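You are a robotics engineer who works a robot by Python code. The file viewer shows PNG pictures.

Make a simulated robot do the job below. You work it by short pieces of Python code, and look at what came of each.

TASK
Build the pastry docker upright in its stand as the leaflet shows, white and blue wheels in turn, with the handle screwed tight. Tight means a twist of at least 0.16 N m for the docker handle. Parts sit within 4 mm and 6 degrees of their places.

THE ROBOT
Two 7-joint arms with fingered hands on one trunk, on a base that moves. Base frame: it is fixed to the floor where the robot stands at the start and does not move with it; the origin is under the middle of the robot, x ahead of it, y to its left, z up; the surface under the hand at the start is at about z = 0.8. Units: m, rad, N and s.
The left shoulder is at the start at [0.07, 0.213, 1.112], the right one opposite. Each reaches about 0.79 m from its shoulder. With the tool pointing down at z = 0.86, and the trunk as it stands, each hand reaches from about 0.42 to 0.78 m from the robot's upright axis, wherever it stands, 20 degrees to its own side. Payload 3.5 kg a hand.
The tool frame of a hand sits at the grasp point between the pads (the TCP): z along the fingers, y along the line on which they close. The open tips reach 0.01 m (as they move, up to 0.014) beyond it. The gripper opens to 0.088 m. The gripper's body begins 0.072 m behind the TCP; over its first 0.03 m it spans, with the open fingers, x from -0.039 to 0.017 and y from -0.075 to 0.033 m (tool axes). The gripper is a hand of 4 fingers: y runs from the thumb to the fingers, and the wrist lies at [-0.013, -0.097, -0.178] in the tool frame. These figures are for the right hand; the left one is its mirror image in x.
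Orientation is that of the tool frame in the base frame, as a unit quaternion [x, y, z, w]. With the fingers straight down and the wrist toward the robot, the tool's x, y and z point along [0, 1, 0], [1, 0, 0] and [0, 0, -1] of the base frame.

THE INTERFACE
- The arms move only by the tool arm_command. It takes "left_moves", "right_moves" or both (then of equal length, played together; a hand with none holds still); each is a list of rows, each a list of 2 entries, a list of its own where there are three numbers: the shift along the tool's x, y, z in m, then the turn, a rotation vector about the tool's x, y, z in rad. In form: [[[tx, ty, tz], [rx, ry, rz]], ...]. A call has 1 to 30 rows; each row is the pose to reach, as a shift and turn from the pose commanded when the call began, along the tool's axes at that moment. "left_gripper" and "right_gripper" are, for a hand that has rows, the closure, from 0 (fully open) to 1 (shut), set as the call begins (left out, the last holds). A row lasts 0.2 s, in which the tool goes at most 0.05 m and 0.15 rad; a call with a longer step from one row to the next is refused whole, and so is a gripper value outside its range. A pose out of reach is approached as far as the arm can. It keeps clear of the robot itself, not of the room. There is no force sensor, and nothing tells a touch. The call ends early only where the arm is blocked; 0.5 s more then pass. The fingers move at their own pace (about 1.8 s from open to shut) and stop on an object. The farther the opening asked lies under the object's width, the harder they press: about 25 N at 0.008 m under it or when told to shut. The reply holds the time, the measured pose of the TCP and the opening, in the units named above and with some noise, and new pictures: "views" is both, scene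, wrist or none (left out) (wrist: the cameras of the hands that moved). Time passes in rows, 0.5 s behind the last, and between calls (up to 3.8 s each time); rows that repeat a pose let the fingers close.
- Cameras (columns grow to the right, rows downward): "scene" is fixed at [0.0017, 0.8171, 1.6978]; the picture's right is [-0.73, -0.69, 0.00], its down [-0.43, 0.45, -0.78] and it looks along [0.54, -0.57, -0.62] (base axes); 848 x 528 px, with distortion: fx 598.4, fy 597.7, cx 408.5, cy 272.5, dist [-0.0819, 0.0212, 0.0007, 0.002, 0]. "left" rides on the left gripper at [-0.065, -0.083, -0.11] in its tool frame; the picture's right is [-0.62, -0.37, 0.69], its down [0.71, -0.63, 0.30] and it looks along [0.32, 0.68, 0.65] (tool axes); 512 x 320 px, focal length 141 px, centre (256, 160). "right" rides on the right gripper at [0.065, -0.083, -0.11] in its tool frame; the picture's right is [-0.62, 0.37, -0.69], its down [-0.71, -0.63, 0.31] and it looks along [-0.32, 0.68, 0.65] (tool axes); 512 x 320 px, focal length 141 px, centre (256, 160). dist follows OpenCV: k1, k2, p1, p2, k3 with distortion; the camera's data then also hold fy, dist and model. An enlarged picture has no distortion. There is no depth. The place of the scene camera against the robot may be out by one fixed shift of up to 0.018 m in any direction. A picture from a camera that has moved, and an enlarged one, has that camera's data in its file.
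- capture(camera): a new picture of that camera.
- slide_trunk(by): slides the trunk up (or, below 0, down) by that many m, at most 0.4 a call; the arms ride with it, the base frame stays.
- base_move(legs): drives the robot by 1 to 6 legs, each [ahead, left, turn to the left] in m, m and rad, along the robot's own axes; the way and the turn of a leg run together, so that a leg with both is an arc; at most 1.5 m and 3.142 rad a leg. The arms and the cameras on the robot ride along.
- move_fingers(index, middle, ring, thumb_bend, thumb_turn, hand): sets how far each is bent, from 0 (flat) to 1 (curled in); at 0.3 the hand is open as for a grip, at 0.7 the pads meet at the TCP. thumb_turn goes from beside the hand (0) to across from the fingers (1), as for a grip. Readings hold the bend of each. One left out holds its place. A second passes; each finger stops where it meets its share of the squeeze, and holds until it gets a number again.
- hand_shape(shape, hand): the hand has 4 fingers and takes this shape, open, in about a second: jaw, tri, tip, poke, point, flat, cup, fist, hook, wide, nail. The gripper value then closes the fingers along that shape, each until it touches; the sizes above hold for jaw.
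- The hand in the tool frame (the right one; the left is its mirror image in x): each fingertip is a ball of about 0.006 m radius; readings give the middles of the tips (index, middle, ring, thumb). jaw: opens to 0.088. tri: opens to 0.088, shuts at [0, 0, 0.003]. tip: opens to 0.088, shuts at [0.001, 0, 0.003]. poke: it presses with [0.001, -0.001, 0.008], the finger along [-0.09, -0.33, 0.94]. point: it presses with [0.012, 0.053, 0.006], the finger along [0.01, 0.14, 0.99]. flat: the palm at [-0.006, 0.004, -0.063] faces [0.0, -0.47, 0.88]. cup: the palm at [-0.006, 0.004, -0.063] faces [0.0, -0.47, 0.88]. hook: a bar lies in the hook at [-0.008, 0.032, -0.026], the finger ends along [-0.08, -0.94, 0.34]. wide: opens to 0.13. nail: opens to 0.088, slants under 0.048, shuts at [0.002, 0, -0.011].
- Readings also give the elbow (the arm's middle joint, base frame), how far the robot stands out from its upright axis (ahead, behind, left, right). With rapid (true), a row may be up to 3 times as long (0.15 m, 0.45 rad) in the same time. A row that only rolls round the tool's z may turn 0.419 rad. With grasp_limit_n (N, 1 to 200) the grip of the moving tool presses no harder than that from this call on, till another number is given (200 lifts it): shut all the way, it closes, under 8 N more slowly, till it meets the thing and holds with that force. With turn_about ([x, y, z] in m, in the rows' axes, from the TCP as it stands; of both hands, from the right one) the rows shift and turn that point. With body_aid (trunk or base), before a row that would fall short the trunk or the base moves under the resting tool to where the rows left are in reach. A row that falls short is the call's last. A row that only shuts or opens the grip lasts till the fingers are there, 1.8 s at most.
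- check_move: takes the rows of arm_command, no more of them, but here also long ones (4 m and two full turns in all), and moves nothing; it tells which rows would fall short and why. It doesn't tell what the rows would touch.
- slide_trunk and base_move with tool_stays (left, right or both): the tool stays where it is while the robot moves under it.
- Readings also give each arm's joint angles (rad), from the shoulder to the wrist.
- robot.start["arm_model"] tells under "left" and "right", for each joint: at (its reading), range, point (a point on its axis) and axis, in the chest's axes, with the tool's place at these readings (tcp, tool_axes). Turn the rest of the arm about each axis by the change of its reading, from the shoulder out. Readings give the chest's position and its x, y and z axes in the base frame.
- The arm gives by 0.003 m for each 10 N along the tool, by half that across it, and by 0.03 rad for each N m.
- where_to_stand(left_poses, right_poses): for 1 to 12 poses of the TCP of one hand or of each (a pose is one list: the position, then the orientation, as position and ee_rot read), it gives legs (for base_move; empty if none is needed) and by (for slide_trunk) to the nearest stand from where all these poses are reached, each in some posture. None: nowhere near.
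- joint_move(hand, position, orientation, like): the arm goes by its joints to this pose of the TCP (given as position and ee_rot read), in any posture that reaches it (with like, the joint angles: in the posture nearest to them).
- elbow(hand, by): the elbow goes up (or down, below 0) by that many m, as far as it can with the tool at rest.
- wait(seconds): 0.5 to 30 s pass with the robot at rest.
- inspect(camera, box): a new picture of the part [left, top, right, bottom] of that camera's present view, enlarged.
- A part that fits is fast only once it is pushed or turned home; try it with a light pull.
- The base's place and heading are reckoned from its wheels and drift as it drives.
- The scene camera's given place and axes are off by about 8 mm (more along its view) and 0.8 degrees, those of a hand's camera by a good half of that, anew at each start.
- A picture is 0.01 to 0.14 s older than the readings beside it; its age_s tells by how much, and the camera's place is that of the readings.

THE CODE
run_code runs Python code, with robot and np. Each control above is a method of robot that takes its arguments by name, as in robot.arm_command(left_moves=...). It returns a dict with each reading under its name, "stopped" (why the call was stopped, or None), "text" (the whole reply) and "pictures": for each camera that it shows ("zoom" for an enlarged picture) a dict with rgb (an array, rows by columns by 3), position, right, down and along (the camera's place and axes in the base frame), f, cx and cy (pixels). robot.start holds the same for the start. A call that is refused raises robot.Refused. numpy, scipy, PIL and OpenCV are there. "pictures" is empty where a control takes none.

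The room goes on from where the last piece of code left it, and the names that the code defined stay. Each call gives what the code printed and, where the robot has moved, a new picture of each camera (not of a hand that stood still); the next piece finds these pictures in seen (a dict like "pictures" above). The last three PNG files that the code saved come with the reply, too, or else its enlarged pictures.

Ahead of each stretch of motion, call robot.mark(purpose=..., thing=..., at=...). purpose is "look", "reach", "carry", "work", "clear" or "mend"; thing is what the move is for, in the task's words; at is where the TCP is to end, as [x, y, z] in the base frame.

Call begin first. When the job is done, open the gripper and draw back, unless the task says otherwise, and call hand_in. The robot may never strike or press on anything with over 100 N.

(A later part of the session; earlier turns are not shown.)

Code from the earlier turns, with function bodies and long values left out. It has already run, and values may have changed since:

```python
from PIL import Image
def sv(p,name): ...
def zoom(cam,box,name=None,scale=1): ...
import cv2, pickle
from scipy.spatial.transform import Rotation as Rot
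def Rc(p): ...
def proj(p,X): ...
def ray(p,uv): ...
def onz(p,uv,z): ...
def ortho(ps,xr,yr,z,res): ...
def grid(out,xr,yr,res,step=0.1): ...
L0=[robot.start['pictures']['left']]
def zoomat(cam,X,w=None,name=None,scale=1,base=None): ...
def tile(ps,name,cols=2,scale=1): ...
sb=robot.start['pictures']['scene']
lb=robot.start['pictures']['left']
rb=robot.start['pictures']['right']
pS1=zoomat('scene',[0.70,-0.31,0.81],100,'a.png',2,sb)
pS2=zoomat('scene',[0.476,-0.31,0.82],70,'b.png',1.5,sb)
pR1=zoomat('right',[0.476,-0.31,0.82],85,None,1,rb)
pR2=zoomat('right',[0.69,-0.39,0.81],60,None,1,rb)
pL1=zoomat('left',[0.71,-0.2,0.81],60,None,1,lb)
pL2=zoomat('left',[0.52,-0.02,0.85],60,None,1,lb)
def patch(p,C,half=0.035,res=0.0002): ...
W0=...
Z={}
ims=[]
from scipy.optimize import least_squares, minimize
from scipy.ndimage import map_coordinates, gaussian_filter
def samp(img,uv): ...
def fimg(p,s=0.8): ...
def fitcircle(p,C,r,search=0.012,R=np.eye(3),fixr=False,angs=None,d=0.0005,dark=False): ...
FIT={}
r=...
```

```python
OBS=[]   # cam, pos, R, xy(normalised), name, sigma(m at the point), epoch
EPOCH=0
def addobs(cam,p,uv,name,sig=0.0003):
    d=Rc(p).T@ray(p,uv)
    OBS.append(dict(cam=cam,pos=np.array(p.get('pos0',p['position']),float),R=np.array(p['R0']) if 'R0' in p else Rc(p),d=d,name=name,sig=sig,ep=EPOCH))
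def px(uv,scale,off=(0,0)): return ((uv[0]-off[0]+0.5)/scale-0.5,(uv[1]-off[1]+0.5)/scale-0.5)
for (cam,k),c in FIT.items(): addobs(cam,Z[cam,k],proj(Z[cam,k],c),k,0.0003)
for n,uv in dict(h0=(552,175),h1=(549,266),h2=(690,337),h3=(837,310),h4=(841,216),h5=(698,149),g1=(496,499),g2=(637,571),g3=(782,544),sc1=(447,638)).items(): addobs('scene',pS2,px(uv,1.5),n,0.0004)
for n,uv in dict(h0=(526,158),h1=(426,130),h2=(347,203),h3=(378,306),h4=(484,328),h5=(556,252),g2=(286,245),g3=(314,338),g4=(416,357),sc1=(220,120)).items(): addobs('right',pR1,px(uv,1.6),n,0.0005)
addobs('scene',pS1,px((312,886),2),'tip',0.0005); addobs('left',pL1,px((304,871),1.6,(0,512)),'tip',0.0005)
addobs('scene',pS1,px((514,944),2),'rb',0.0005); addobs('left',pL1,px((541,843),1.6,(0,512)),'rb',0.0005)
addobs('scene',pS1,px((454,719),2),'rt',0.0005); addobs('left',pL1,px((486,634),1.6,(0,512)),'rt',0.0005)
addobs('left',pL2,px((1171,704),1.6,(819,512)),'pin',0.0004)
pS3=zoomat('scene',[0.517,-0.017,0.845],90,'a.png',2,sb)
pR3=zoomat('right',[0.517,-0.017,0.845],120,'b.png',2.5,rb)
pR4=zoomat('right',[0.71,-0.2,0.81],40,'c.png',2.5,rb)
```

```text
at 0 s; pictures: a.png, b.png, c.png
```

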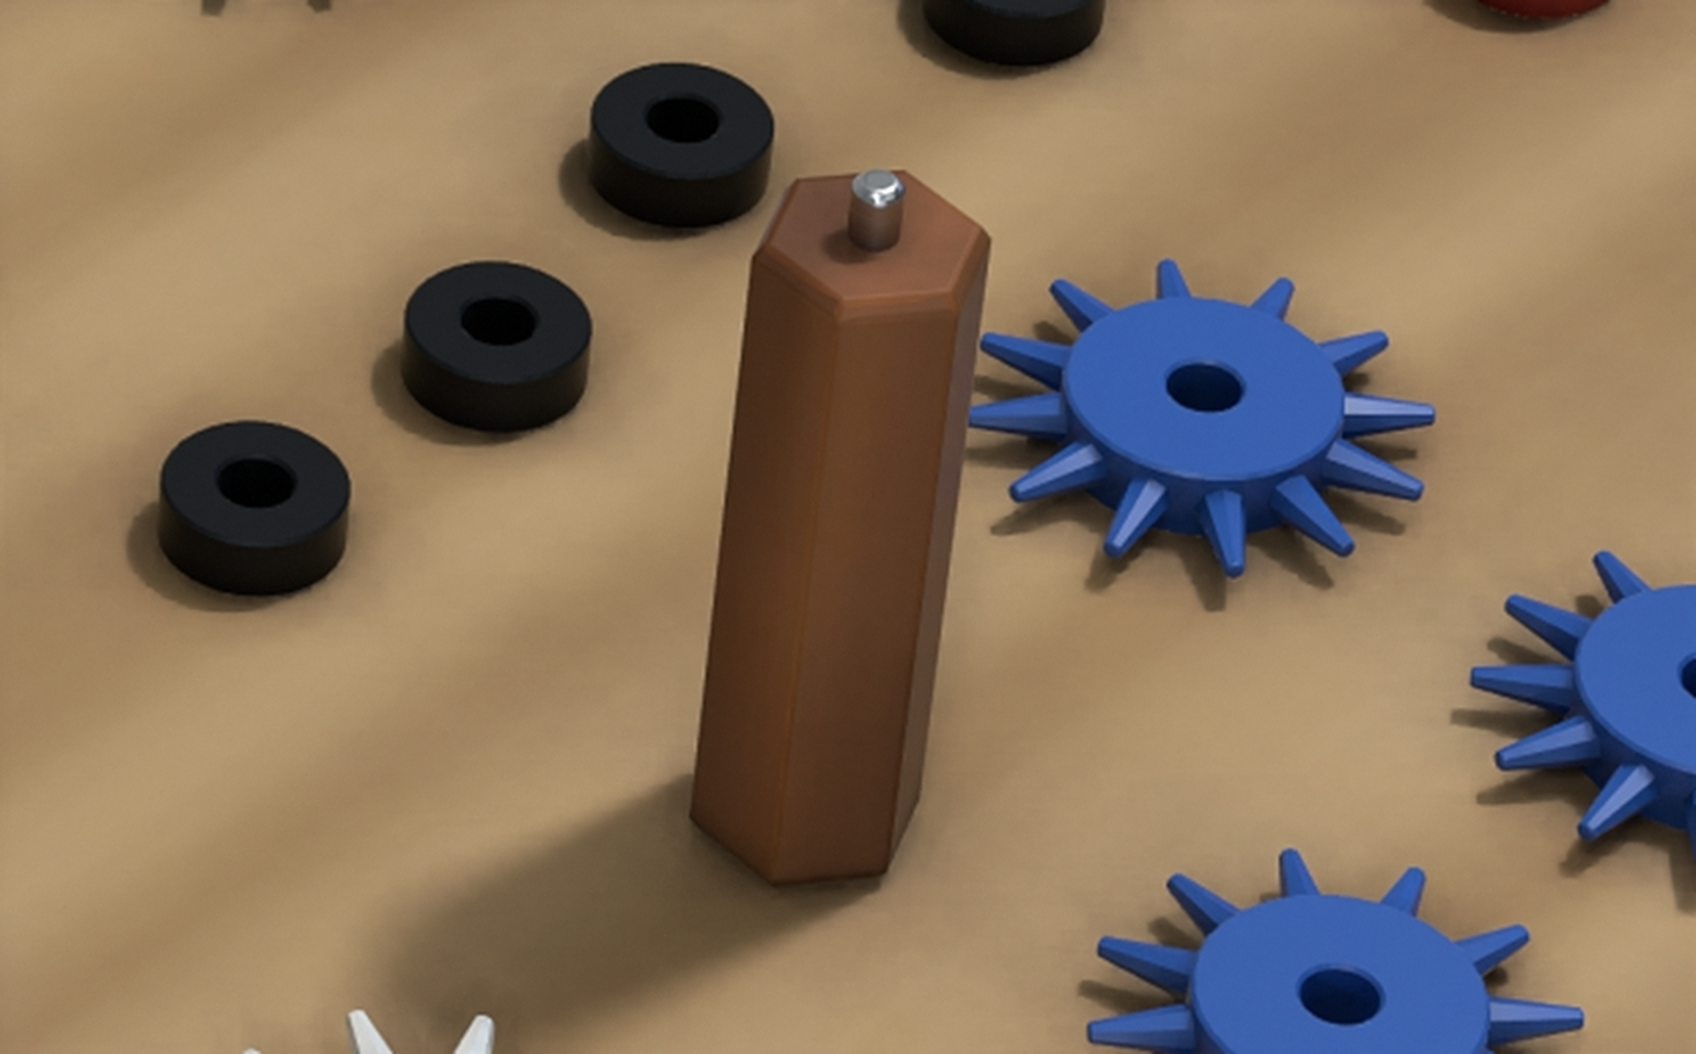

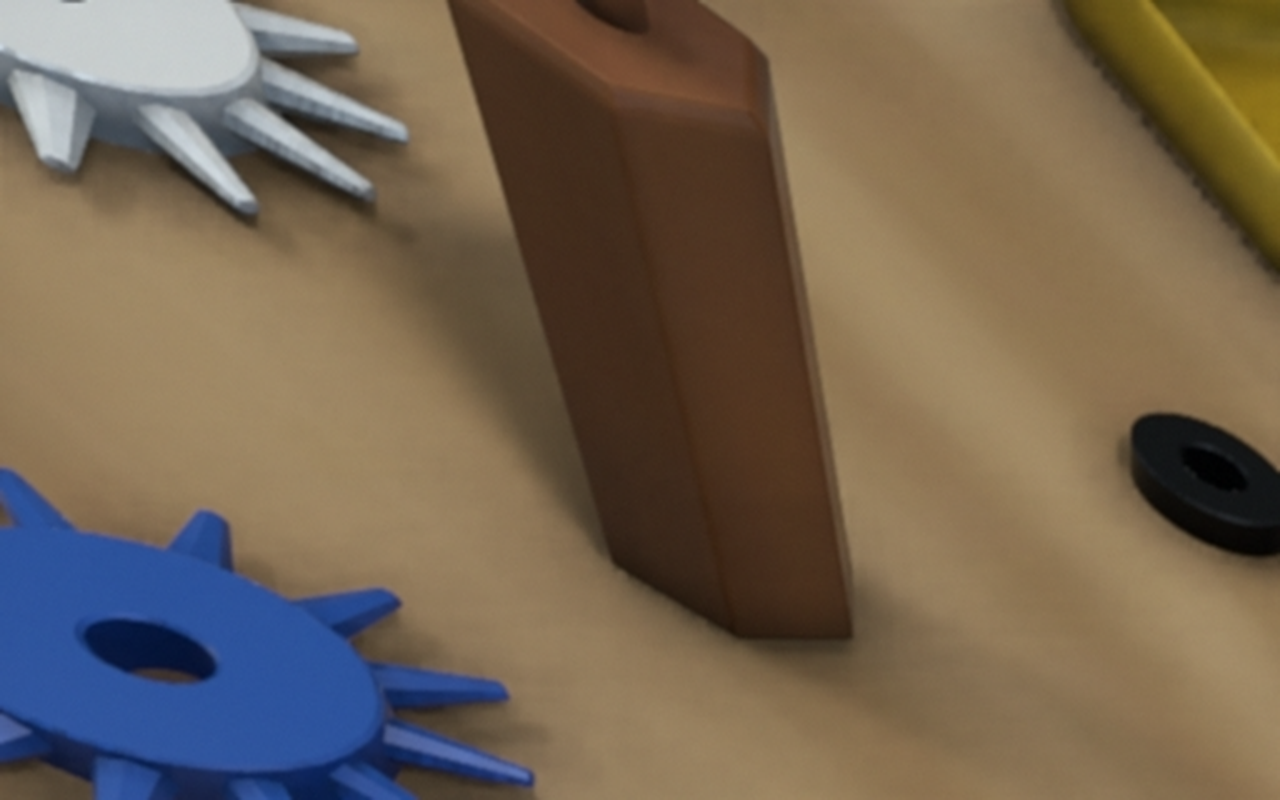

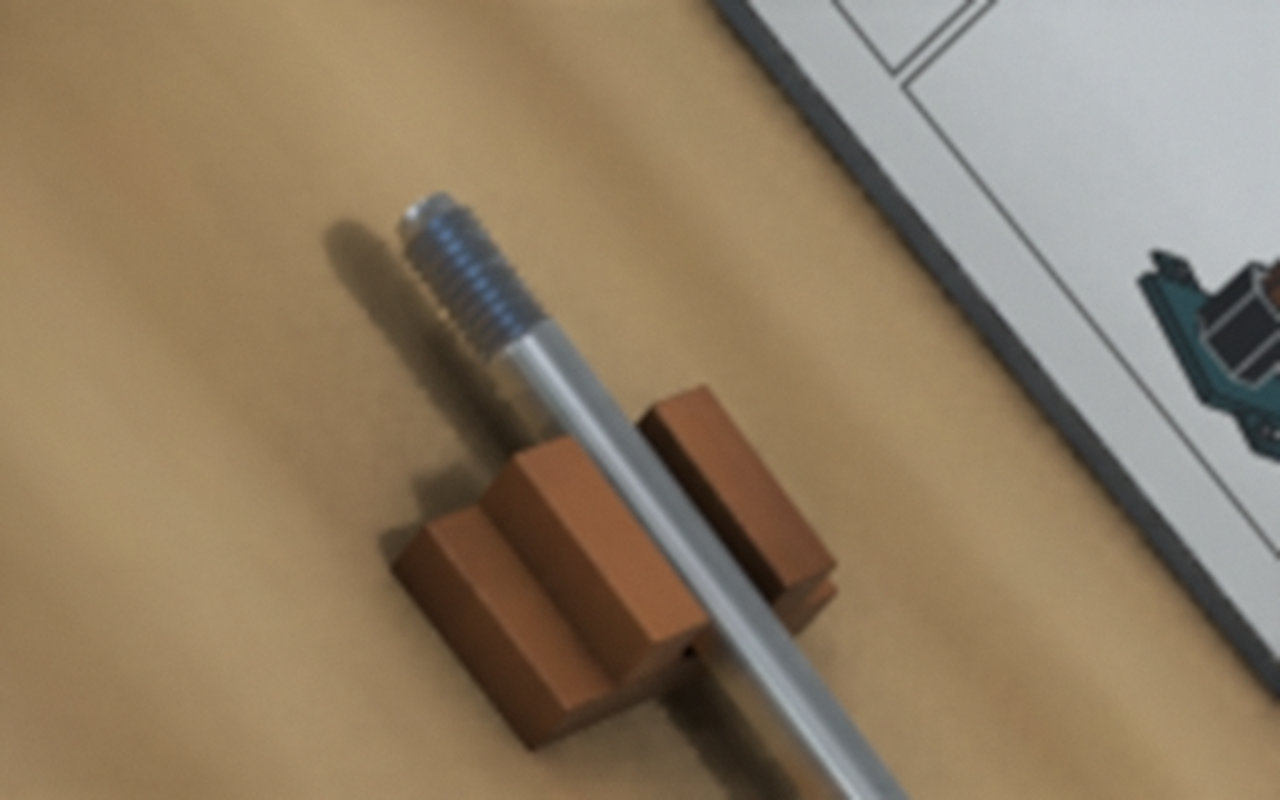

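```python
addobs('scene',pS3,px((878,181),2),'pin',0.0004)
addobs('right',pR4,px((392,567),2.5),'rb',0.0005); addobs('right',pR4,px((836,566),2.5),'rt',0.0005)
CAMS=['scene','left','right']
PRI={'scene':(0.012,np.radians(0.6)),'left':(0.003,np.radians(0.35)),'right':(0.003,np.radians(0.35))}
CAL={c:np.zeros(6) for c in CAMS}
PTS={}
EXTRA=[]  # functions(P)->residual list
def corr(o,cal):
    return o['pos']+o['R']@cal[:3], o['R']@Rot.from_rotvec(cal[3:]).as_matrix()
def tri(os,cal=None):
    A=np.zeros((3,3)); b=np.zeros(3)
    for o in os:
        c,R=corr(o,(cal or CAL)[o['cam']]); d=R@o['d']; M=(np.eye(3)-np.outer(d,d))/o['sig']**2; A+=M; b+=M@c
    return np.linalg.solve(A+1e-3*np.eye(3),b+1e-3*np.array([0.5,0,0.8]))
WH=['w1','w2','w3','w4','b1','b2','b3']
def ex1(P):
    z=np.array([P[k][2] for k in WH if k in P]); r=list((z-z.mean())/0.0003)
    z=np.array([P['h%d'%i][2] for i in range(6)]); r+=list((z-z.mean())/0.0003)
    for i in (2,3): r+=list((P['h%d'%i][:2]-P['g%d'%i][:2])/0.0003)
    return r
EXTRA.append(ex1)
def BA(verbose=True):
    names=[n for n in dict.fromkeys(o['name'] for o in OBS) if sum(o['name']==n for o in OBS)>=2]
    os=[o for o in OBS if o['name'] in names]
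    keys=list(dict.fromkeys((o['cam'],tuple(o['pos'])) for o in os if o['cam']!='scene'))
    ki=np.array([keys.index((o['cam'],tuple(o['pos']))) if o['cam']!='scene' else len(keys) for o in os])
    ci=np.array([CAMS.index(o['cam']) for o in os]); ni=np.array([names.index(o['name']) for o in os])
    POS=np.array([o['pos'] for o in os]); RR=np.array([o['R'] for o in os]); D=np.array([o['d'] for o in os]); SG=np.array([o['sig'] for o in os])
    x0=np.concatenate([CAL[c] for c in CAMS]+[tri([o for o in os if o['name']==n]) for n in names]+[np.zeros(6*len(keys))])
    n1=18+3*len(names)
    def f(x,parts=False):
        cal=x[:18].reshape(3,6); P=x[18:n1].reshape(-1,3); N=np.vstack([x[n1:].reshape(-1,6),np.zeros(6)])
        cc=cal[ci]+N[ki]
        c=POS+np.einsum('nij,nj->ni',RR,cc[:,:3]); d=np.einsum('nij,nj->ni',RR,Rot.from_rotvec(cc[:,3:]).apply(D))
        e=np.cross(P[ni]-c,d)
        if parts: return e,N
        r=[(e/SG[:,None]).ravel()]
        for i,cn in enumerate(CAMS): r+= [cal[i,:3]/PRI[cn][0],cal[i,3:]/PRI[cn][1]]
        r+=[(N[:-1,:3]/NOI[0]).ravel(),(N[:-1,3:]/NOI[1]).ravel()]
        Pd=dict(zip(names,P))
        for ex in EXTRA: r.append(np.array(ex(Pd),float))
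        return np.concatenate(r)
    s=least_squares(f,x0,x_scale=1e-3,loss='soft_l1',f_scale=2.5)
    cov=np.linalg.inv(s.jac.T@s.jac); sd=np.sqrt(np.diag(cov))
    for i,cn in enumerate(CAMS):
        CAL[cn]=s.x[6*i:6*i+6].copy()
        if verbose: print(cn,np.round(CAL[cn][:3]*1e3,1),np.round(np.degrees(CAL[cn][3:]),2),'sd',np.round(sd[6*i:6*i+3]*1e3,1),np.round(np.degrees(sd[6*i+3:6*i+6]),2))
    e,N=f(s.x,True)
    for j,n in enumerate(names):
        PTS[n]=s.x[18+3*j:21+3*j].copy()
        if verbose: print(n,PTS[n],'sd',np.round(sd[18+3*j:21+3*j]*1e3,1),'res',np.round(np.linalg.norm(e[ni==j],axis=1)*1e3,1))
    if verbose: print('cost',s.cost,'pose noise',np.round(np.abs(N[:,:3]).max()*1e3,2),np.round(np.abs(N[:,3:]).max()*1e3,2))
NOI=(0.0003,0.001)
BA()
```

```text
scene [ 0.9 -2.7 -5.3] [ 0.01 -0.26  0.4 ] sd [5.6 4.4 9.5] [0.15 0.2  0.16]
left [2.8 0.2 4. ] [-0.38  0.29 -0.31] sd [2.6 2.4 2.6] [0.24 0.2  0.2 ]
right [ 2.1 -0.6 -3.8] [-0.17 -0.1   0.28] sd [2.5 2.7 2.7] [0.23 0.22 0.21]
w1 [ 0.4692 -0.187   0.8082] sd [2.7 2.6 4.3] res [0. 0.]
w2 [0.5142 0.0673 0.8082] sd [2.9 2.7 4.3] res [0.1 0.1]
w3 [ 0.682  -0.1121  0.8083] sd [3.8 2.7 4.3] res [0.  0.1 0.1]
w4 [0.7049 0.2975 0.8082] sd [4.2 4.2 4.3] res [0.1 0.1]
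b1 [ 0.5273 -0.1016  0.8082] sd [2.9 2.5 4.3] res [0. 0. 0.]
b2 [ 0.4523 -0.0995  0.8082] sd [2.6 2.4 4.3] res [0. 0.]
b3 [ 0.4546 -0.0245  0.8082] sd [2.7 2.5 4.3] res [0.1 0.1 0. ]
s1 [0.4811 0.1467 0.8061] sd [2.9 3.1 4.3] res [0. 0.]
h0 [ 0.498  -0.3106  0.8465] sd [3.  3.3 4.1] res [0.1 0.1]
h1 [ 0.4875 -0.2919  0.8465] sd [2.9 3.1 4.1] res [0.1 0.1]
h2 [ 0.4658 -0.2912  0.8464] sd [2.8 3.1 4.1] res [0.2 0.1]
h3 [ 0.4544 -0.3093  0.8465] sd [2.8 3.3 4.1] res [0. 0.]
h4 [ 0.4644 -0.3281  0.8466] sd [2.9 3.4 4.1] res [0.2 0.2]
h5 [ 0.4865 -0.3291  0.8465] sd [2.9 3.4 4.1] res [0. 0.]
g2 [ 0.4658 -0.2912  0.8066] sd [2.8 3.1 4.4] res [0.  0.1]
g3 [ 0.4544 -0.3093  0.807 ] sd [2.8 3.3 4.4] res [0.1 0.2]
sc1 [ 0.4778 -0.2631  0.805 ] sd [2.8 3.  4.4] res [0.  0.1]
tip [ 0.7069 -0.1752  0.8107] sd [4.2 3.2 4.7] res [0.1 0.1]
rb [ 0.6843 -0.197   0.7993] sd [3.9 3.  4.4] res [0.1 0.1 0. ]
rt [ 0.7149 -0.2204  0.8141] sd [4.1 3.1 4.3] res [0.1 0.1 0. ]
pin [ 0.5222 -0.015   0.8968] sd [2.8 2.5 3.8] res [0.1 0.1]
cost 5.729529708409929 pose noise 0.04 0.16
at 0 s; pictures: none, as the robot has not moved
```

```python
def cp(cam,p):
    q=dict(p); R=Rc(p); q['pos0']=np.array(p['position'],float); q['R0']=R
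    q['position']=q['pos0']+R@CAL[cam][:3]; R2=R@Rot.from_rotvec(CAL[cam][3:]).as_matrix()
    q['right'],q['down'],q['along']=R2.T; return q
def raw(p):
    if 'pos0' not in p: return p
    q=dict(p); q['position']=q.pop('pos0'); q['right'],q['down'],q['along']=q.pop('R0').T; return q
ST=dict(robot.start)
def pose(h,st=None):
    st=st or ST
    return np.array(st[h+'_position'],float), Rot.from_quat(st[h+'_ee_rot']).as_matrix()
def tips(h,st=None):
    st=st or ST; p,R=pose(h,st); return p+np.array(st[h+'_fingertips'])@R.T
def draw(p,curves=(),pts=(),scale=2,col=(0,255,0)):
    im=cv2.resize(np.asarray(p['rgb']).astype(np.uint8),None,fx=scale,fy=scale,interpolation=cv2.INTER_CUBIC)
    for c in curves:
        uv=(proj(p,np.array(c))+0.5)*scale-0.5
        cv2.polylines(im,[np.round(uv*16).astype(np.int32)],False,col,1,cv2.LINE_AA,4)
    for x in pts:
        uv=(proj(p,np.array(x))+0.5)*scale-0.5
        cv2.drawMarker(im,tuple(int(round(v)) for v in uv),(255,0,255),cv2.MARKER_CROSS,10,1)
    return im
def circ(C,r,R=np.eye(3),n=60):
    a=np.linspace(0,2*np.pi,n+1); return np.array(C)+r*np.stack([np.cos(a),np.sin(a),0*a],-1)@R.T
def frame(z):
    z=np.array(z,float); z/=np.linalg.norm(z); x=np.cross([0.1,1,0.05],z); x/=np.linalg.norm(x); return np.array([x,np.cross(z,x),z]).T
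def ball(p,C,r): return circ(C,r,frame(np.array(C)-p['position']))
ims=[]
for h,b in (('right',rb),('left',lb)):
    T=tips(h)
    for X in (T[1],T[3]):
        p=cp(h,zoomat(h,X,70,None,1,b)); ims.append(draw(p,[ball(p,t,0.006) for t in T],T,1.6))
tile(ims,'a.png')
T=tips('left'); p=cp('scene',zoomat('scene',T[[0,3]].mean(0),110,None,1,sb)); Image.fromarray(draw(p,[ball(p,t,0.006) for t in T],T,2)).save('b.png')
```

```text
at 0 s; pictures: a.png, b.png
```

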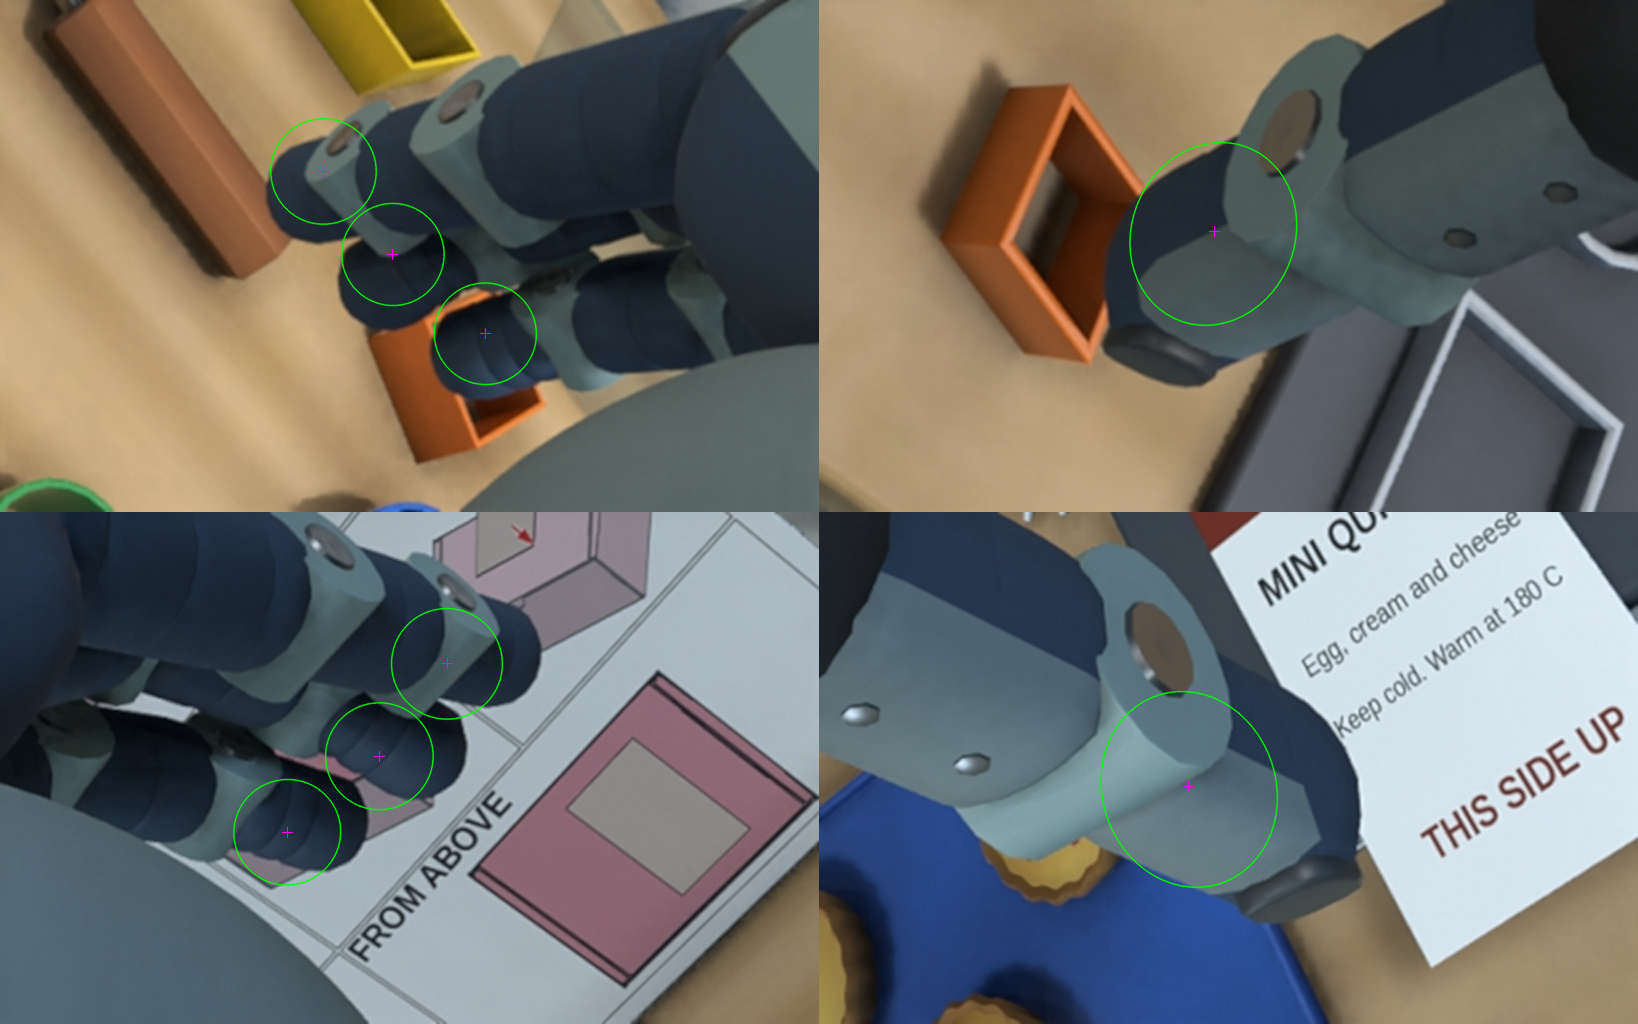

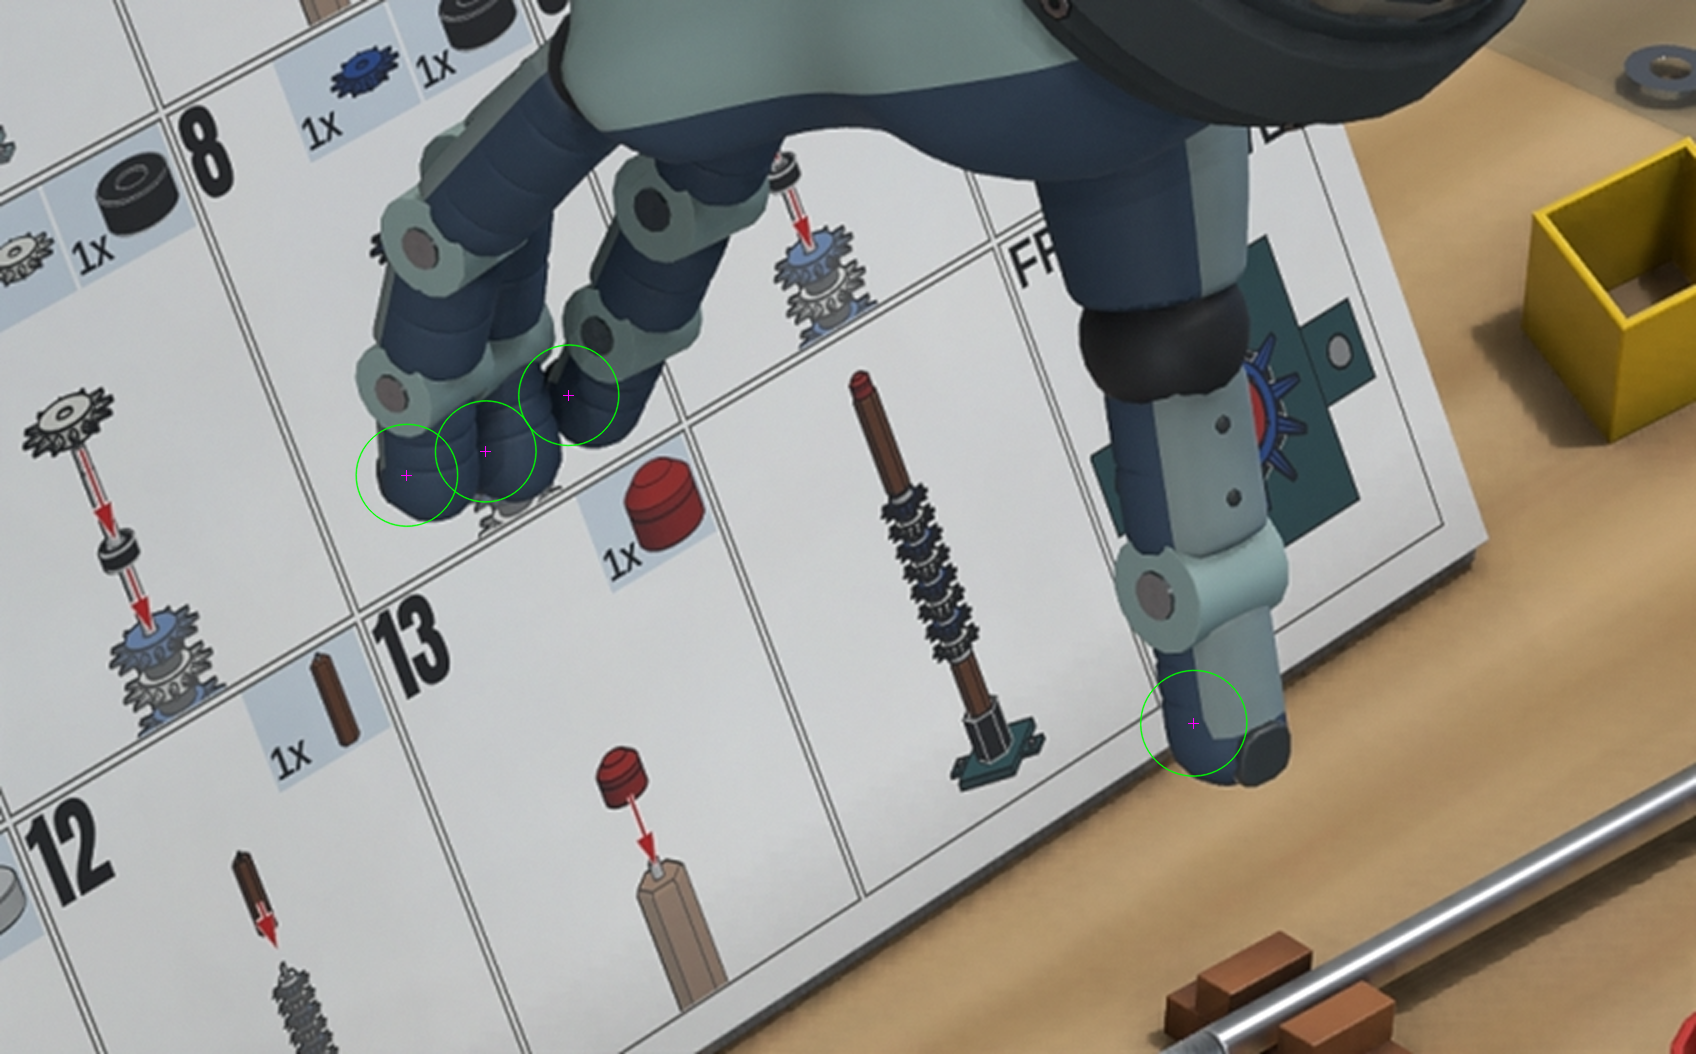

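```python
KNOWN={}
def addknown(cam,p,uv,name,X,sig,sigk):
    KNOWN[name]=(np.array(X,float),sigk); addobs(cam,p,uv,name,sig*1.414); addobs(cam,p,uv,name,sig*1.414)
EXTRA.append(lambda P:[v for n,(X,s) in KNOWN.items() if n in P for v in (P[n]-X)/s])
TR=tips('right'); TL=tips('left')
pr1=zoomat('right',TR[1],70,None,1,rb); pr3=zoomat('right',TR[3],70,None,1,rb)
pl1=zoomat('left',TL[1],70,None,1,lb); pl3=zoomat('left',TL[3],70,None,1,lb)
psl=zoomat('scene',TL[[0,3]].mean(0),110,None,1,sb)
for i,uv in enumerate([(317,193),(389,282),(481,351)]): addknown('right',pr1,px(uv,1.6),'Rf%d'%i,TR[i],0.0005,0.0007)
addknown('right',pr3,px((1190,285),1.6,(819,0)),'Rf3',TR[3],0.001,0.001)
for i,uv in enumerate([(488,655),(414,747),(316,819)]): addknown('left',pl1,px(uv,1.6,(0,512)),'Lf%d'%i,TL[i],0.0005,0.0007)
addknown('left',pl3,px((1272,810),1.6,(819,512)),'Lf3',TL[3],0.001,0.001)
for i,uv in enumerate([(429,471),(511,452),(596,398),(1222,732)]): addobs('scene',psl,px(uv,2),'Lf%d'%i,0.0005 if i<3 else 0.001)
BA()
for n in KNOWN: print(n,np.round((PTS[n]-KNOWN[n][0])*1e3,1))
```

```text
scene [-3.3 -1.5 -4.9] [ 0.09 -0.2   0.4 ] sd [3.1 2.4 4.2] [0.12 0.16 0.13]
left [-1.6  0.6  5.6] [-0.37  0.46 -0.34] sd [0.9 1.  1.1] [0.2  0.14 0.13]
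right [ 3.2 -3.1 -3.8] [-0.09 -0.25  0.35] sd [0.9 0.9 1.4] [0.2  0.2  0.15]
w1 [ 0.4711 -0.1847  0.8098] sd [1.  0.8 1.4] res [0.1 0.1]
w2 [0.5159 0.0698 0.8099] sd [1.  0.8 1.4] res [0. 0.]
w3 [ 0.6836 -0.1097  0.81  ] sd [1.3 0.9 1.5] res [0.1 0.  0.1]
w4 [0.7063 0.2996 0.8099] sd [1.5 1.6 1.4] res [0. 0.]
b1 [ 0.529  -0.0992  0.8098] sd [1.  0.8 1.4] res [0.  0.1 0.1]
b2 [ 0.4541 -0.0971  0.8098] sd [0.9 0.9 1.4] res [0.1 0.1]
b3 [ 0.4563 -0.0219  0.8099] sd [0.9 0.8 1.4] res [0.1 0.1 0.1]
s1 [0.4829 0.1492 0.8079] sd [1.1 0.9 1.5] res [0. 0.]
h0 [ 0.4998 -0.3085  0.8479] sd [1.1 1.  1.5] res [0.1 0.1]
h1 [ 0.4894 -0.2897  0.848 ] sd [1.1 0.9 1.5] res [0.1 0.1]
h2 [ 0.4676 -0.289   0.8479] sd [1.1 0.9 1.5] res [0.2 0.1]
h3 [ 0.4562 -0.3071  0.848 ] sd [1.1 1.  1.5] res [0.  0.1]
h4 [ 0.4662 -0.3259  0.848 ] sd [1.1 1.  1.5] res [0.2 0.2]
h5 [ 0.4883 -0.3269  0.848 ] sd [1.2 1.  1.5] res [0. 0.]
g2 [ 0.4677 -0.289   0.8081] sd [1.1 0.9 1.6] res [0.  0.1]
g3 [ 0.4562 -0.3071  0.8085] sd [1.1 1.  1.7] res [0.1 0.2]
sc1 [ 0.4797 -0.2608  0.8065] sd [1.1 1.  1.6] res [0. 0.]
tip [ 0.7084 -0.1728  0.8126] sd [1.9 1.7 2.4] res [0.1 0.1]
rb [ 0.6858 -0.1946  0.8012] sd [1.5 1.  1.7] res [0.1 0.2 0.1]
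rt [ 0.7164 -0.218   0.8159] sd [1.6 1.1 1.6] res [0.1 0.1 0.1]
pin [ 0.5239 -0.0123  0.8983] sd [0.9 0.8 1.4] res [0. 0.]
Rf0 [ 0.4886 -0.3337  1.0149] sd [0.6 0.5 0.6] res [0.1 0.1]
Rf1 [ 0.4894 -0.3481  1.0137] sd [0.6 0.6 0.6] res [0.2 0.2]
Rf2 [ 0.4891 -0.3617  1.0176] sd [0.6 0.6 0.6] res [0.2 0.2]
Rf3 [ 0.3887 -0.3392  1.0157] sd [0.8 0.8 0.9] res [0.7 0.7]
Lf0 [0.6134 0.112  1.1081] sd [2.4 1.2 2.1] res [0.8 0.8 5.6]
Lf1 [0.6005 0.12   1.1179] sd [0.6 0.6 0.6] res [0.2 0.2 0. ]
Lf2 [0.5884 0.1248 1.1315] sd [1.5 1.1 1.3] res [0.7 0.7 3.9]
Lf3 [0.5004 0.1112 1.1195] sd [0.8 0.8 0.8] res [0.9 0.9 0.3]
cost 251.8038500494626 pose noise 0.05 0.19
Rf0 [0.1 0.2 0. ]
Rf1 [-0.2 -0.3 -0. ]
Rf2 [0.3 0.3 0.2]
Rf3 [-0.7  0.1 -0.2]
Lf0 [ 13.9   5.7 -11.4]
Lf1 [ 0.2 -0.4  0. ]
Lf2 [-12.3  -9.4  10.6]
Lf3 [-0.6 -0.1 -0.5]
at 0 s; pictures: 118_zoom.png, 119_zoom.png, 120_zoom.png
```

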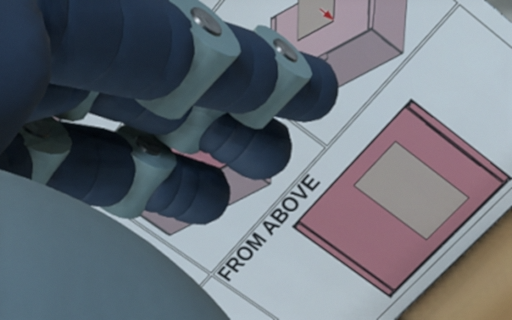

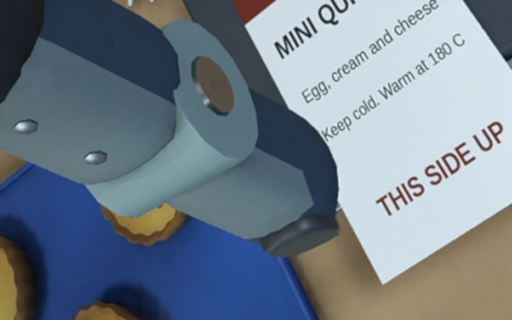

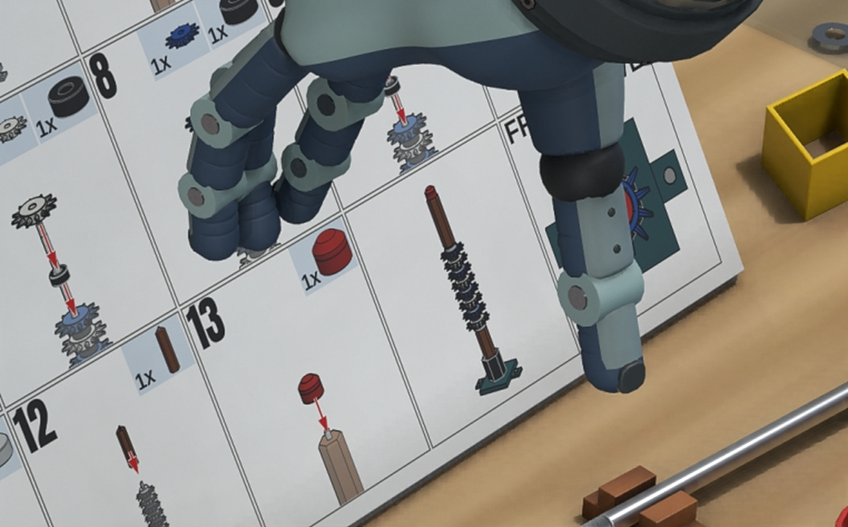

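```python
for o in OBS:
    if o['cam']=='scene' and o['name'] in('Lf0','Lf2'): o['name']={'Lf0':'Lf2','Lf2':'Lf0'}[o['name']]
BA()
for n in KNOWN: print(n,np.round((PTS[n]-KNOWN[n][0])*1e3,1))
ZT=PTS['rb'][2]
# axle handle corners in the scene picture
q=cp('scene',pS1)
def hexpts(C,u,af,roll):
    u=np.array(u,float); u/=np.linalg.norm(u); a=np.cross(u,[0,0,1]); a/=np.linalg.norm(a); b=np.cross(a,u)
    t=roll+np.arange(7)*np.pi/3; return np.array(C)+af/np.sqrt(3)*(np.outer(np.cos(t),a)+np.outer(np.sin(t),b))
for n,uv,dz in (('far top end',(1424,196),0.024),('near top end',(1491,229),0.024),('near side end',(1511,304),0.012),('far top sh',(1072,381),0.024),('near top sh',(1136,418),0.024),('near side sh',(1157,499),0.012)):
    print(n,onz(q,px(uv,2),ZT+dz))
```

```text
scene [-0.2 -1.8 -9.4] [ 0.04 -0.37  0.31] sd [3.1 2.3 3.8] [0.12 0.16 0.13]
left [-1.5  0.6  5.2] [-0.52  0.39 -0.4 ] sd [0.7 0.8 1. ] [0.2  0.14 0.12]
right [ 3.1 -2.8 -3.6] [-0.01 -0.22  0.23] sd [0.9 0.9 1.3] [0.2  0.2  0.14]
w1 [ 0.4712 -0.1849  0.8087] sd [0.9 0.8 1.2] res [0.1 0.1]
w2 [0.5155 0.0702 0.8088] sd [0.9 0.6 1.2] res [0. 0.]
w3 [ 0.6841 -0.1092  0.8089] sd [1.2 0.8 1.3] res [0.  0.1 0.1]
w4 [0.7059 0.3014 0.8088] sd [1.4 1.4 1.2] res [0. 0.]
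b1 [ 0.5291 -0.0992  0.8087] sd [0.9 0.7 1.2] res [0. 0. 0.]
b2 [ 0.454  -0.0972  0.8087] sd [0.9 0.8 1.2] res [0.1 0. ]
b3 [ 0.4559 -0.022   0.8088] sd [0.9 0.8 1.3] res [0.1 0.1 0.1]
s1 [0.4821 0.1498 0.8069] sd [1.  0.7 1.3] res [0.1 0.1]
h0 [ 0.5003 -0.3089  0.847 ] sd [1.1 0.9 1.3] res [0.1 0.1]
h1 [ 0.4898 -0.2901  0.8471] sd [1.1 0.9 1.3] res [0.1 0.1]
h2 [ 0.468  -0.2895  0.847 ] sd [1.  0.9 1.3] res [0.2 0.1]
h3 [ 0.4566 -0.3076  0.847 ] sd [1.  0.9 1.3] res [0.  0.1]
h4 [ 0.4667 -0.3264  0.8471] sd [1.1 1.  1.4] res [0.2 0.2]
h5 [ 0.4888 -0.3274  0.847 ] sd [1.1 1.  1.4] res [0. 0.]
g2 [ 0.468  -0.2895  0.807 ] sd [1.  0.9 1.5] res [0.  0.1]
g3 [ 0.4566 -0.3076  0.8074] sd [1.  0.9 1.5] res [0.1 0.2]
sc1 [ 0.48   -0.2612  0.8054] sd [1.1 0.9 1.5] res [0. 0.]
tip [ 0.7092 -0.1724  0.8114] sd [1.8 1.7 2.3] res [0.1 0.1]
rb [ 0.6867 -0.1943  0.7999] sd [1.4 1.  1.5] res [0.1 0.1 0. ]
rt [ 0.7174 -0.2177  0.8147] sd [1.5 1.  1.5] res [0.1 0.  0.1]
pin [ 0.5238 -0.0122  0.8975] sd [0.8 0.7 1.2] res [0.1 0.1]
Rf0 [ 0.4886 -0.3337  1.0149] sd [0.6 0.5 0.6] res [0.1 0.1]
Rf1 [ 0.4894 -0.3482  1.0137] sd [0.6 0.6 0.6] res [0.2 0.2]
Rf2 [ 0.4891 -0.3617  1.0176] sd [0.6 0.6 0.6] res [0.2 0.2]
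Rf3 [ 0.3888 -0.3393  1.0157] sd [0.8 0.8 0.9] res [0.7 0.7]
Lf0 [0.5995 0.106  1.1193] sd [0.5 0.5 0.5] res [0.2 0.2 0. ]
Lf1 [0.6004 0.1204 1.1179] sd [0.5 0.5 0.5] res [0. 0. 0.]
Lf2 [0.6011 0.1342 1.1212] sd [0.5 0.5 0.5] res [0.2 0.2 0.1]
Lf3 [0.5    0.1112 1.1195] sd [0.7 0.7 0.8] res [1.  1.  0.2]
cost 10.497938271808888 pose noise 0.04 0.21
Rf0 [ 0.1  0.1 -0. ]
Rf1 [-0.2 -0.3 -0. ]
Rf2 [0.3 0.3 0.2]
Rf3 [-0.6  0.  -0.2]
Lf0 [-0.1 -0.2 -0.3]
Lf1 [ 0.1 -0.1 -0. ]
Lf2 [ 0.5 -0.   0.3]
Lf3 [-1.  -0.  -0.5]
far top end [ 0.6844 -0.4327  0.8239]
near top end [ 0.6708 -0.4317  0.8239]
near side end [ 0.6651 -0.4317  0.8119]
far top sh [ 0.6949 -0.3481  0.8239]
near top sh [ 0.6814 -0.3462  0.8239]
near side sh [ 0.6749 -0.3451  0.8119]
at 0 s; pictures: none, as the robot has not moved
```

```python
AM=robot.start['arm_model']
def fk(h,q,chest=None):
    m=AM[h]; R=np.eye(3); t=np.zeros(3); pts=[]; axs=[]
    for i in range(7):
        a=np.array(m['axis'][i]); a=a/np.linalg.norm(a); p=np.array(m['point'][i])
        pts.append(R@p+t); axs.append(R@a)
        Ri=Rot.from_rotvec(a*(q[i]-m['at'][i])).as_matrix()
        t=R@(p-Ri@p)+t; R=R@Ri
    c=np.array([0.003,-0.0009,1.1119]) if chest is None else np.array(chest)
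    return R@np.array(m['tcp'])+t+c, R@np.array(m['tool_axes']).T, np.array(pts)+c, np.array(axs)
def ik(h,P,R,q0,chest=None,w=0.003):
    lo,hi=np.array(AM[h]['range']).T; lo=lo+0.02; hi=hi-0.02
    q0=np.clip(q0,lo+1e-4,hi-1e-4)
    def f(q):
        p,r,_,_=fk(h,q,chest); return np.concatenate([p-P,0.2*Rot.from_matrix(r@R.T).as_rotvec(),w*(q-q0)])
    s=least_squares(f,q0,bounds=(lo,hi),max_nfev=60); e=s.fun
    return s.x,np.linalg.norm(e[:3]),np.linalg.norm(e[3:6])/0.2
DOWN=np.array([[0,1,0],[1,0,0],[0,0,-1.]]).T
def Rz(deg): return Rot.from_euler('z',deg,degrees=True).as_matrix()
def Rd(yaw): return Rz(yaw)@DOWN   # yaw = azimuth of tool y
def Rup(az):  # tool x up, tool y at azimuth az
    y=Rz(az)@[1,0,0]; x=np.array([0,0,1.]); return np.array([x,y,np.cross(x,y)]).T
qR=np.array(ST['right_joint angles']); qL=np.array(ST['left_joint angles'])
SOCK=np.mean([PTS['h%d'%i] for i in range(6)],0); print(SOCK)
u_ax=np.array([0.0316,0.2598,0]); u_ax/=np.linalg.norm(u_ax); SH=np.array([0.6881,-0.3462,0.8118])
G=SH+0.042*u_ax; print(G)
q,e1,e2=ik('right',G,Rd(-6.93),qR); print('grasp',q,e1,e2,fk('right',q)[2][3])
for az in (-1.8,-61.8):
    qq=q.copy(); sl=Rot.from_matrix(Rup(az)@Rd(-6.93).T).as_rotvec()
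    A=G+[0,0,0.08]; B=np.array([SOCK[0],SOCK[1],1.0])
    for s in np.linspace(0,1,8):
        qq,e1,e2=ik('right',A+(B-A)*s,Rot.from_rotvec(sl*s).as_matrix()@Rd(-6.93),qq)
    print(az,qq,round(e1,4),round(e2,3),fk('right',qq)[2][3:].round(3).tolist())
    qq,e1,e2=ik('right',[SOCK[0],SOCK[1],0.935],Rup(az),qq); print(az,qq,round(e1,4),round(e2,3),fk('right',qq)[2][3:].round(3).tolist())
for nm,P in dict(top=(0.478,-0.308,1.09),s1=(0.482,0.15,0.81),w4=(0.706,0.301,0.81),b4=(0.717,0.162,0.81),k6=(0.71,0.5,0.81),w3=(0.684,-0.109,0.81),k5=(0.59,0.1,0.81),w2=(0.516,0.07,0.81),hd=(0.478,-0.308,1.18)).items():
    for h,q0,sh in (('left',qL,0.213),('right',qR,-0.213)):
        yaw=np.degrees(np.arctan2(P[1]-sh,P[0]-0.07))
        qq,e1,e2=ik(h,np.array(P),Rd(yaw),q0); print(nm,h,round(yaw),qq.round(2),round(e1,4),round(e2,3))
```

```text
[ 0.4784 -0.3083  0.847 ]
[ 0.6932 -0.3045  0.8118]
grasp [ 1.8269  0.1182 -0.1783  0.9741 -0.14   -0.2015  0.0836] 0.0001528616721735587 0.0005319170567187863 [ 0.3602 -0.2529  1.1596]
-1.8 [ 2.2371  1.2189 -0.0134  1.6279 -1.0622 -0.5699  0.2016] 0.0 0.0 [[0.168, -0.49, 1.153], [0.308, -0.507, 0.98], [0.376, -0.483, 0.987], [0.41, -0.44, 0.987]]
-1.8 [ 1.7465  1.1465  0.2486  1.4385 -1.2643 -0.5179  0.2242] 0.0001 0.001 [[0.201, -0.479, 1.108], [0.309, -0.51, 0.915], [0.376, -0.483, 0.922], [0.41, -0.44, 0.922]]
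-61.8 [ 1.4438  1.3448  0.7627  2.4144 -1.4461  0.7129 -0.9491] 0.0006 0.005 [[0.153, -0.496, 1.081], [0.218, -0.328, 0.95], [0.276, -0.308, 0.988], [0.33, -0.317, 0.988]]
-61.8 [ 0.8032  1.2647  1.2886  2.2427 -1.4461  0.5733 -0.9479] 0.0002 0.002 [[0.148, -0.486, 1.027], [0.212, -0.321, 0.891], [0.276, -0.307, 0.923], [0.33, -0.316, 0.923]]
top left -52 [ 2.22 -0.38  1.35  0.98  0.75 -0.33 -0.75] 0.0282 0.159
top right -13 [ 2.95 -0.19 -0.51  2.03 -0.38 -0.34  0.09] 0.0 0.0
s1 left -9 [ 2.19  0.22  0.32  2.1   0.26  0.51 -0.21] 0.0001 0.001
s1 right 41 [ 2.03 -0.38  0.64  1.5   0.27  0.12 -0.3 ] 0.0001 0.001
w4 left 8 [ 1.76  0.26  0.26  0.85  0.21 -0.25 -0.3 ] 0.0001 0.0
w4 right 39 [ 1.22 -0.38  1.86  0.47  0.37  0.35 -1.95] 0.1065 0.34
b4 left -5 [ 1.72  0.04  0.3   0.78  0.21 -0.29 -0.3 ] 0.0001 0.0
b4 right 30 [ 1.49 -0.38  0.7   0.37  0.32 -0.24 -0.74] 0.0511 0.194
k6 left 24 [ 1.44  0.44  0.08  0.2   0.01 -0.55 -0.04] 0.0164 0.06
k6 right 48 [ 1.22 -0.38  1.62  0.66  0.2   0.25 -1.77] 0.241 0.519
w3 left -28 [ 1.54 -0.38  0.52  0.4   0.33 -0.38 -0.56] 0.015 0.066
w3 right 10 [ 1.85 -0.2  -0.1   1.03 -0.12 -0.17  0.11] 0.0001 0.0
k5 left -12 [ 2.04  0.06  0.36  1.59  0.23  0.17 -0.25] 0.0 0.0
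k5 right 31 [ 1.92 -0.38  0.38  1.15  0.15 -0.1  -0.2 ] 0.0001 0.001
w2 left -18 [ 2.13  0.04  0.41  1.89  0.24  0.36 -0.22] 0.0 0.0
w2 right 32 [ 2.13 -0.38  0.37  1.61  0.06  0.17 -0.1 ] 0.0001 0.0
hd left -52 [ 2.45 -0.38  1.19  0.91  0.55 -0.6  -0.54] 0.0358 0.198
hd right -13 [ 2.95 -0.3  -0.73  1.79 -0.7  -0.59  0.27] 0.0001 0.0
at 0 s; pictures: none, as the robot has not moved
```

```python
p=cp('scene',zoom('scene',[500,280,848,528]))
cur=[circ([0,0,z],r) for z,r in ((0.3,0.27),(0.8,0.15),(0.0,0.27))]+[[[0.39,y,0.8] for y in (-0.6,0.6)],[[0,0,0],[0,0,1.2]]]
Image.fromarray(draw(p,cur,[],1.6)).save('a.png')
p=cp('left',zoom('left',[400,240,512,320]))
p2=cp('right',zoom('right',[0,130,200,320]))
tile([draw(p,cur,[],1.6),draw(p2,cur,[],1.6)],'b.png')
p=cp('scene',zoomat('scene',[0.93,0.64,0.81],141,'c.png',1.6,sb))
c,r,s=fitcircle(p,[0.965,0.665,0.807],0.0046,0.015,dark=True); print(c,r,s)
S2=c
```

```text
[0.9747 0.6664 0.807 ] 0.004590331023095622 10.363046391838466
at 0 s; pictures: a.png, b.png, c.png
```

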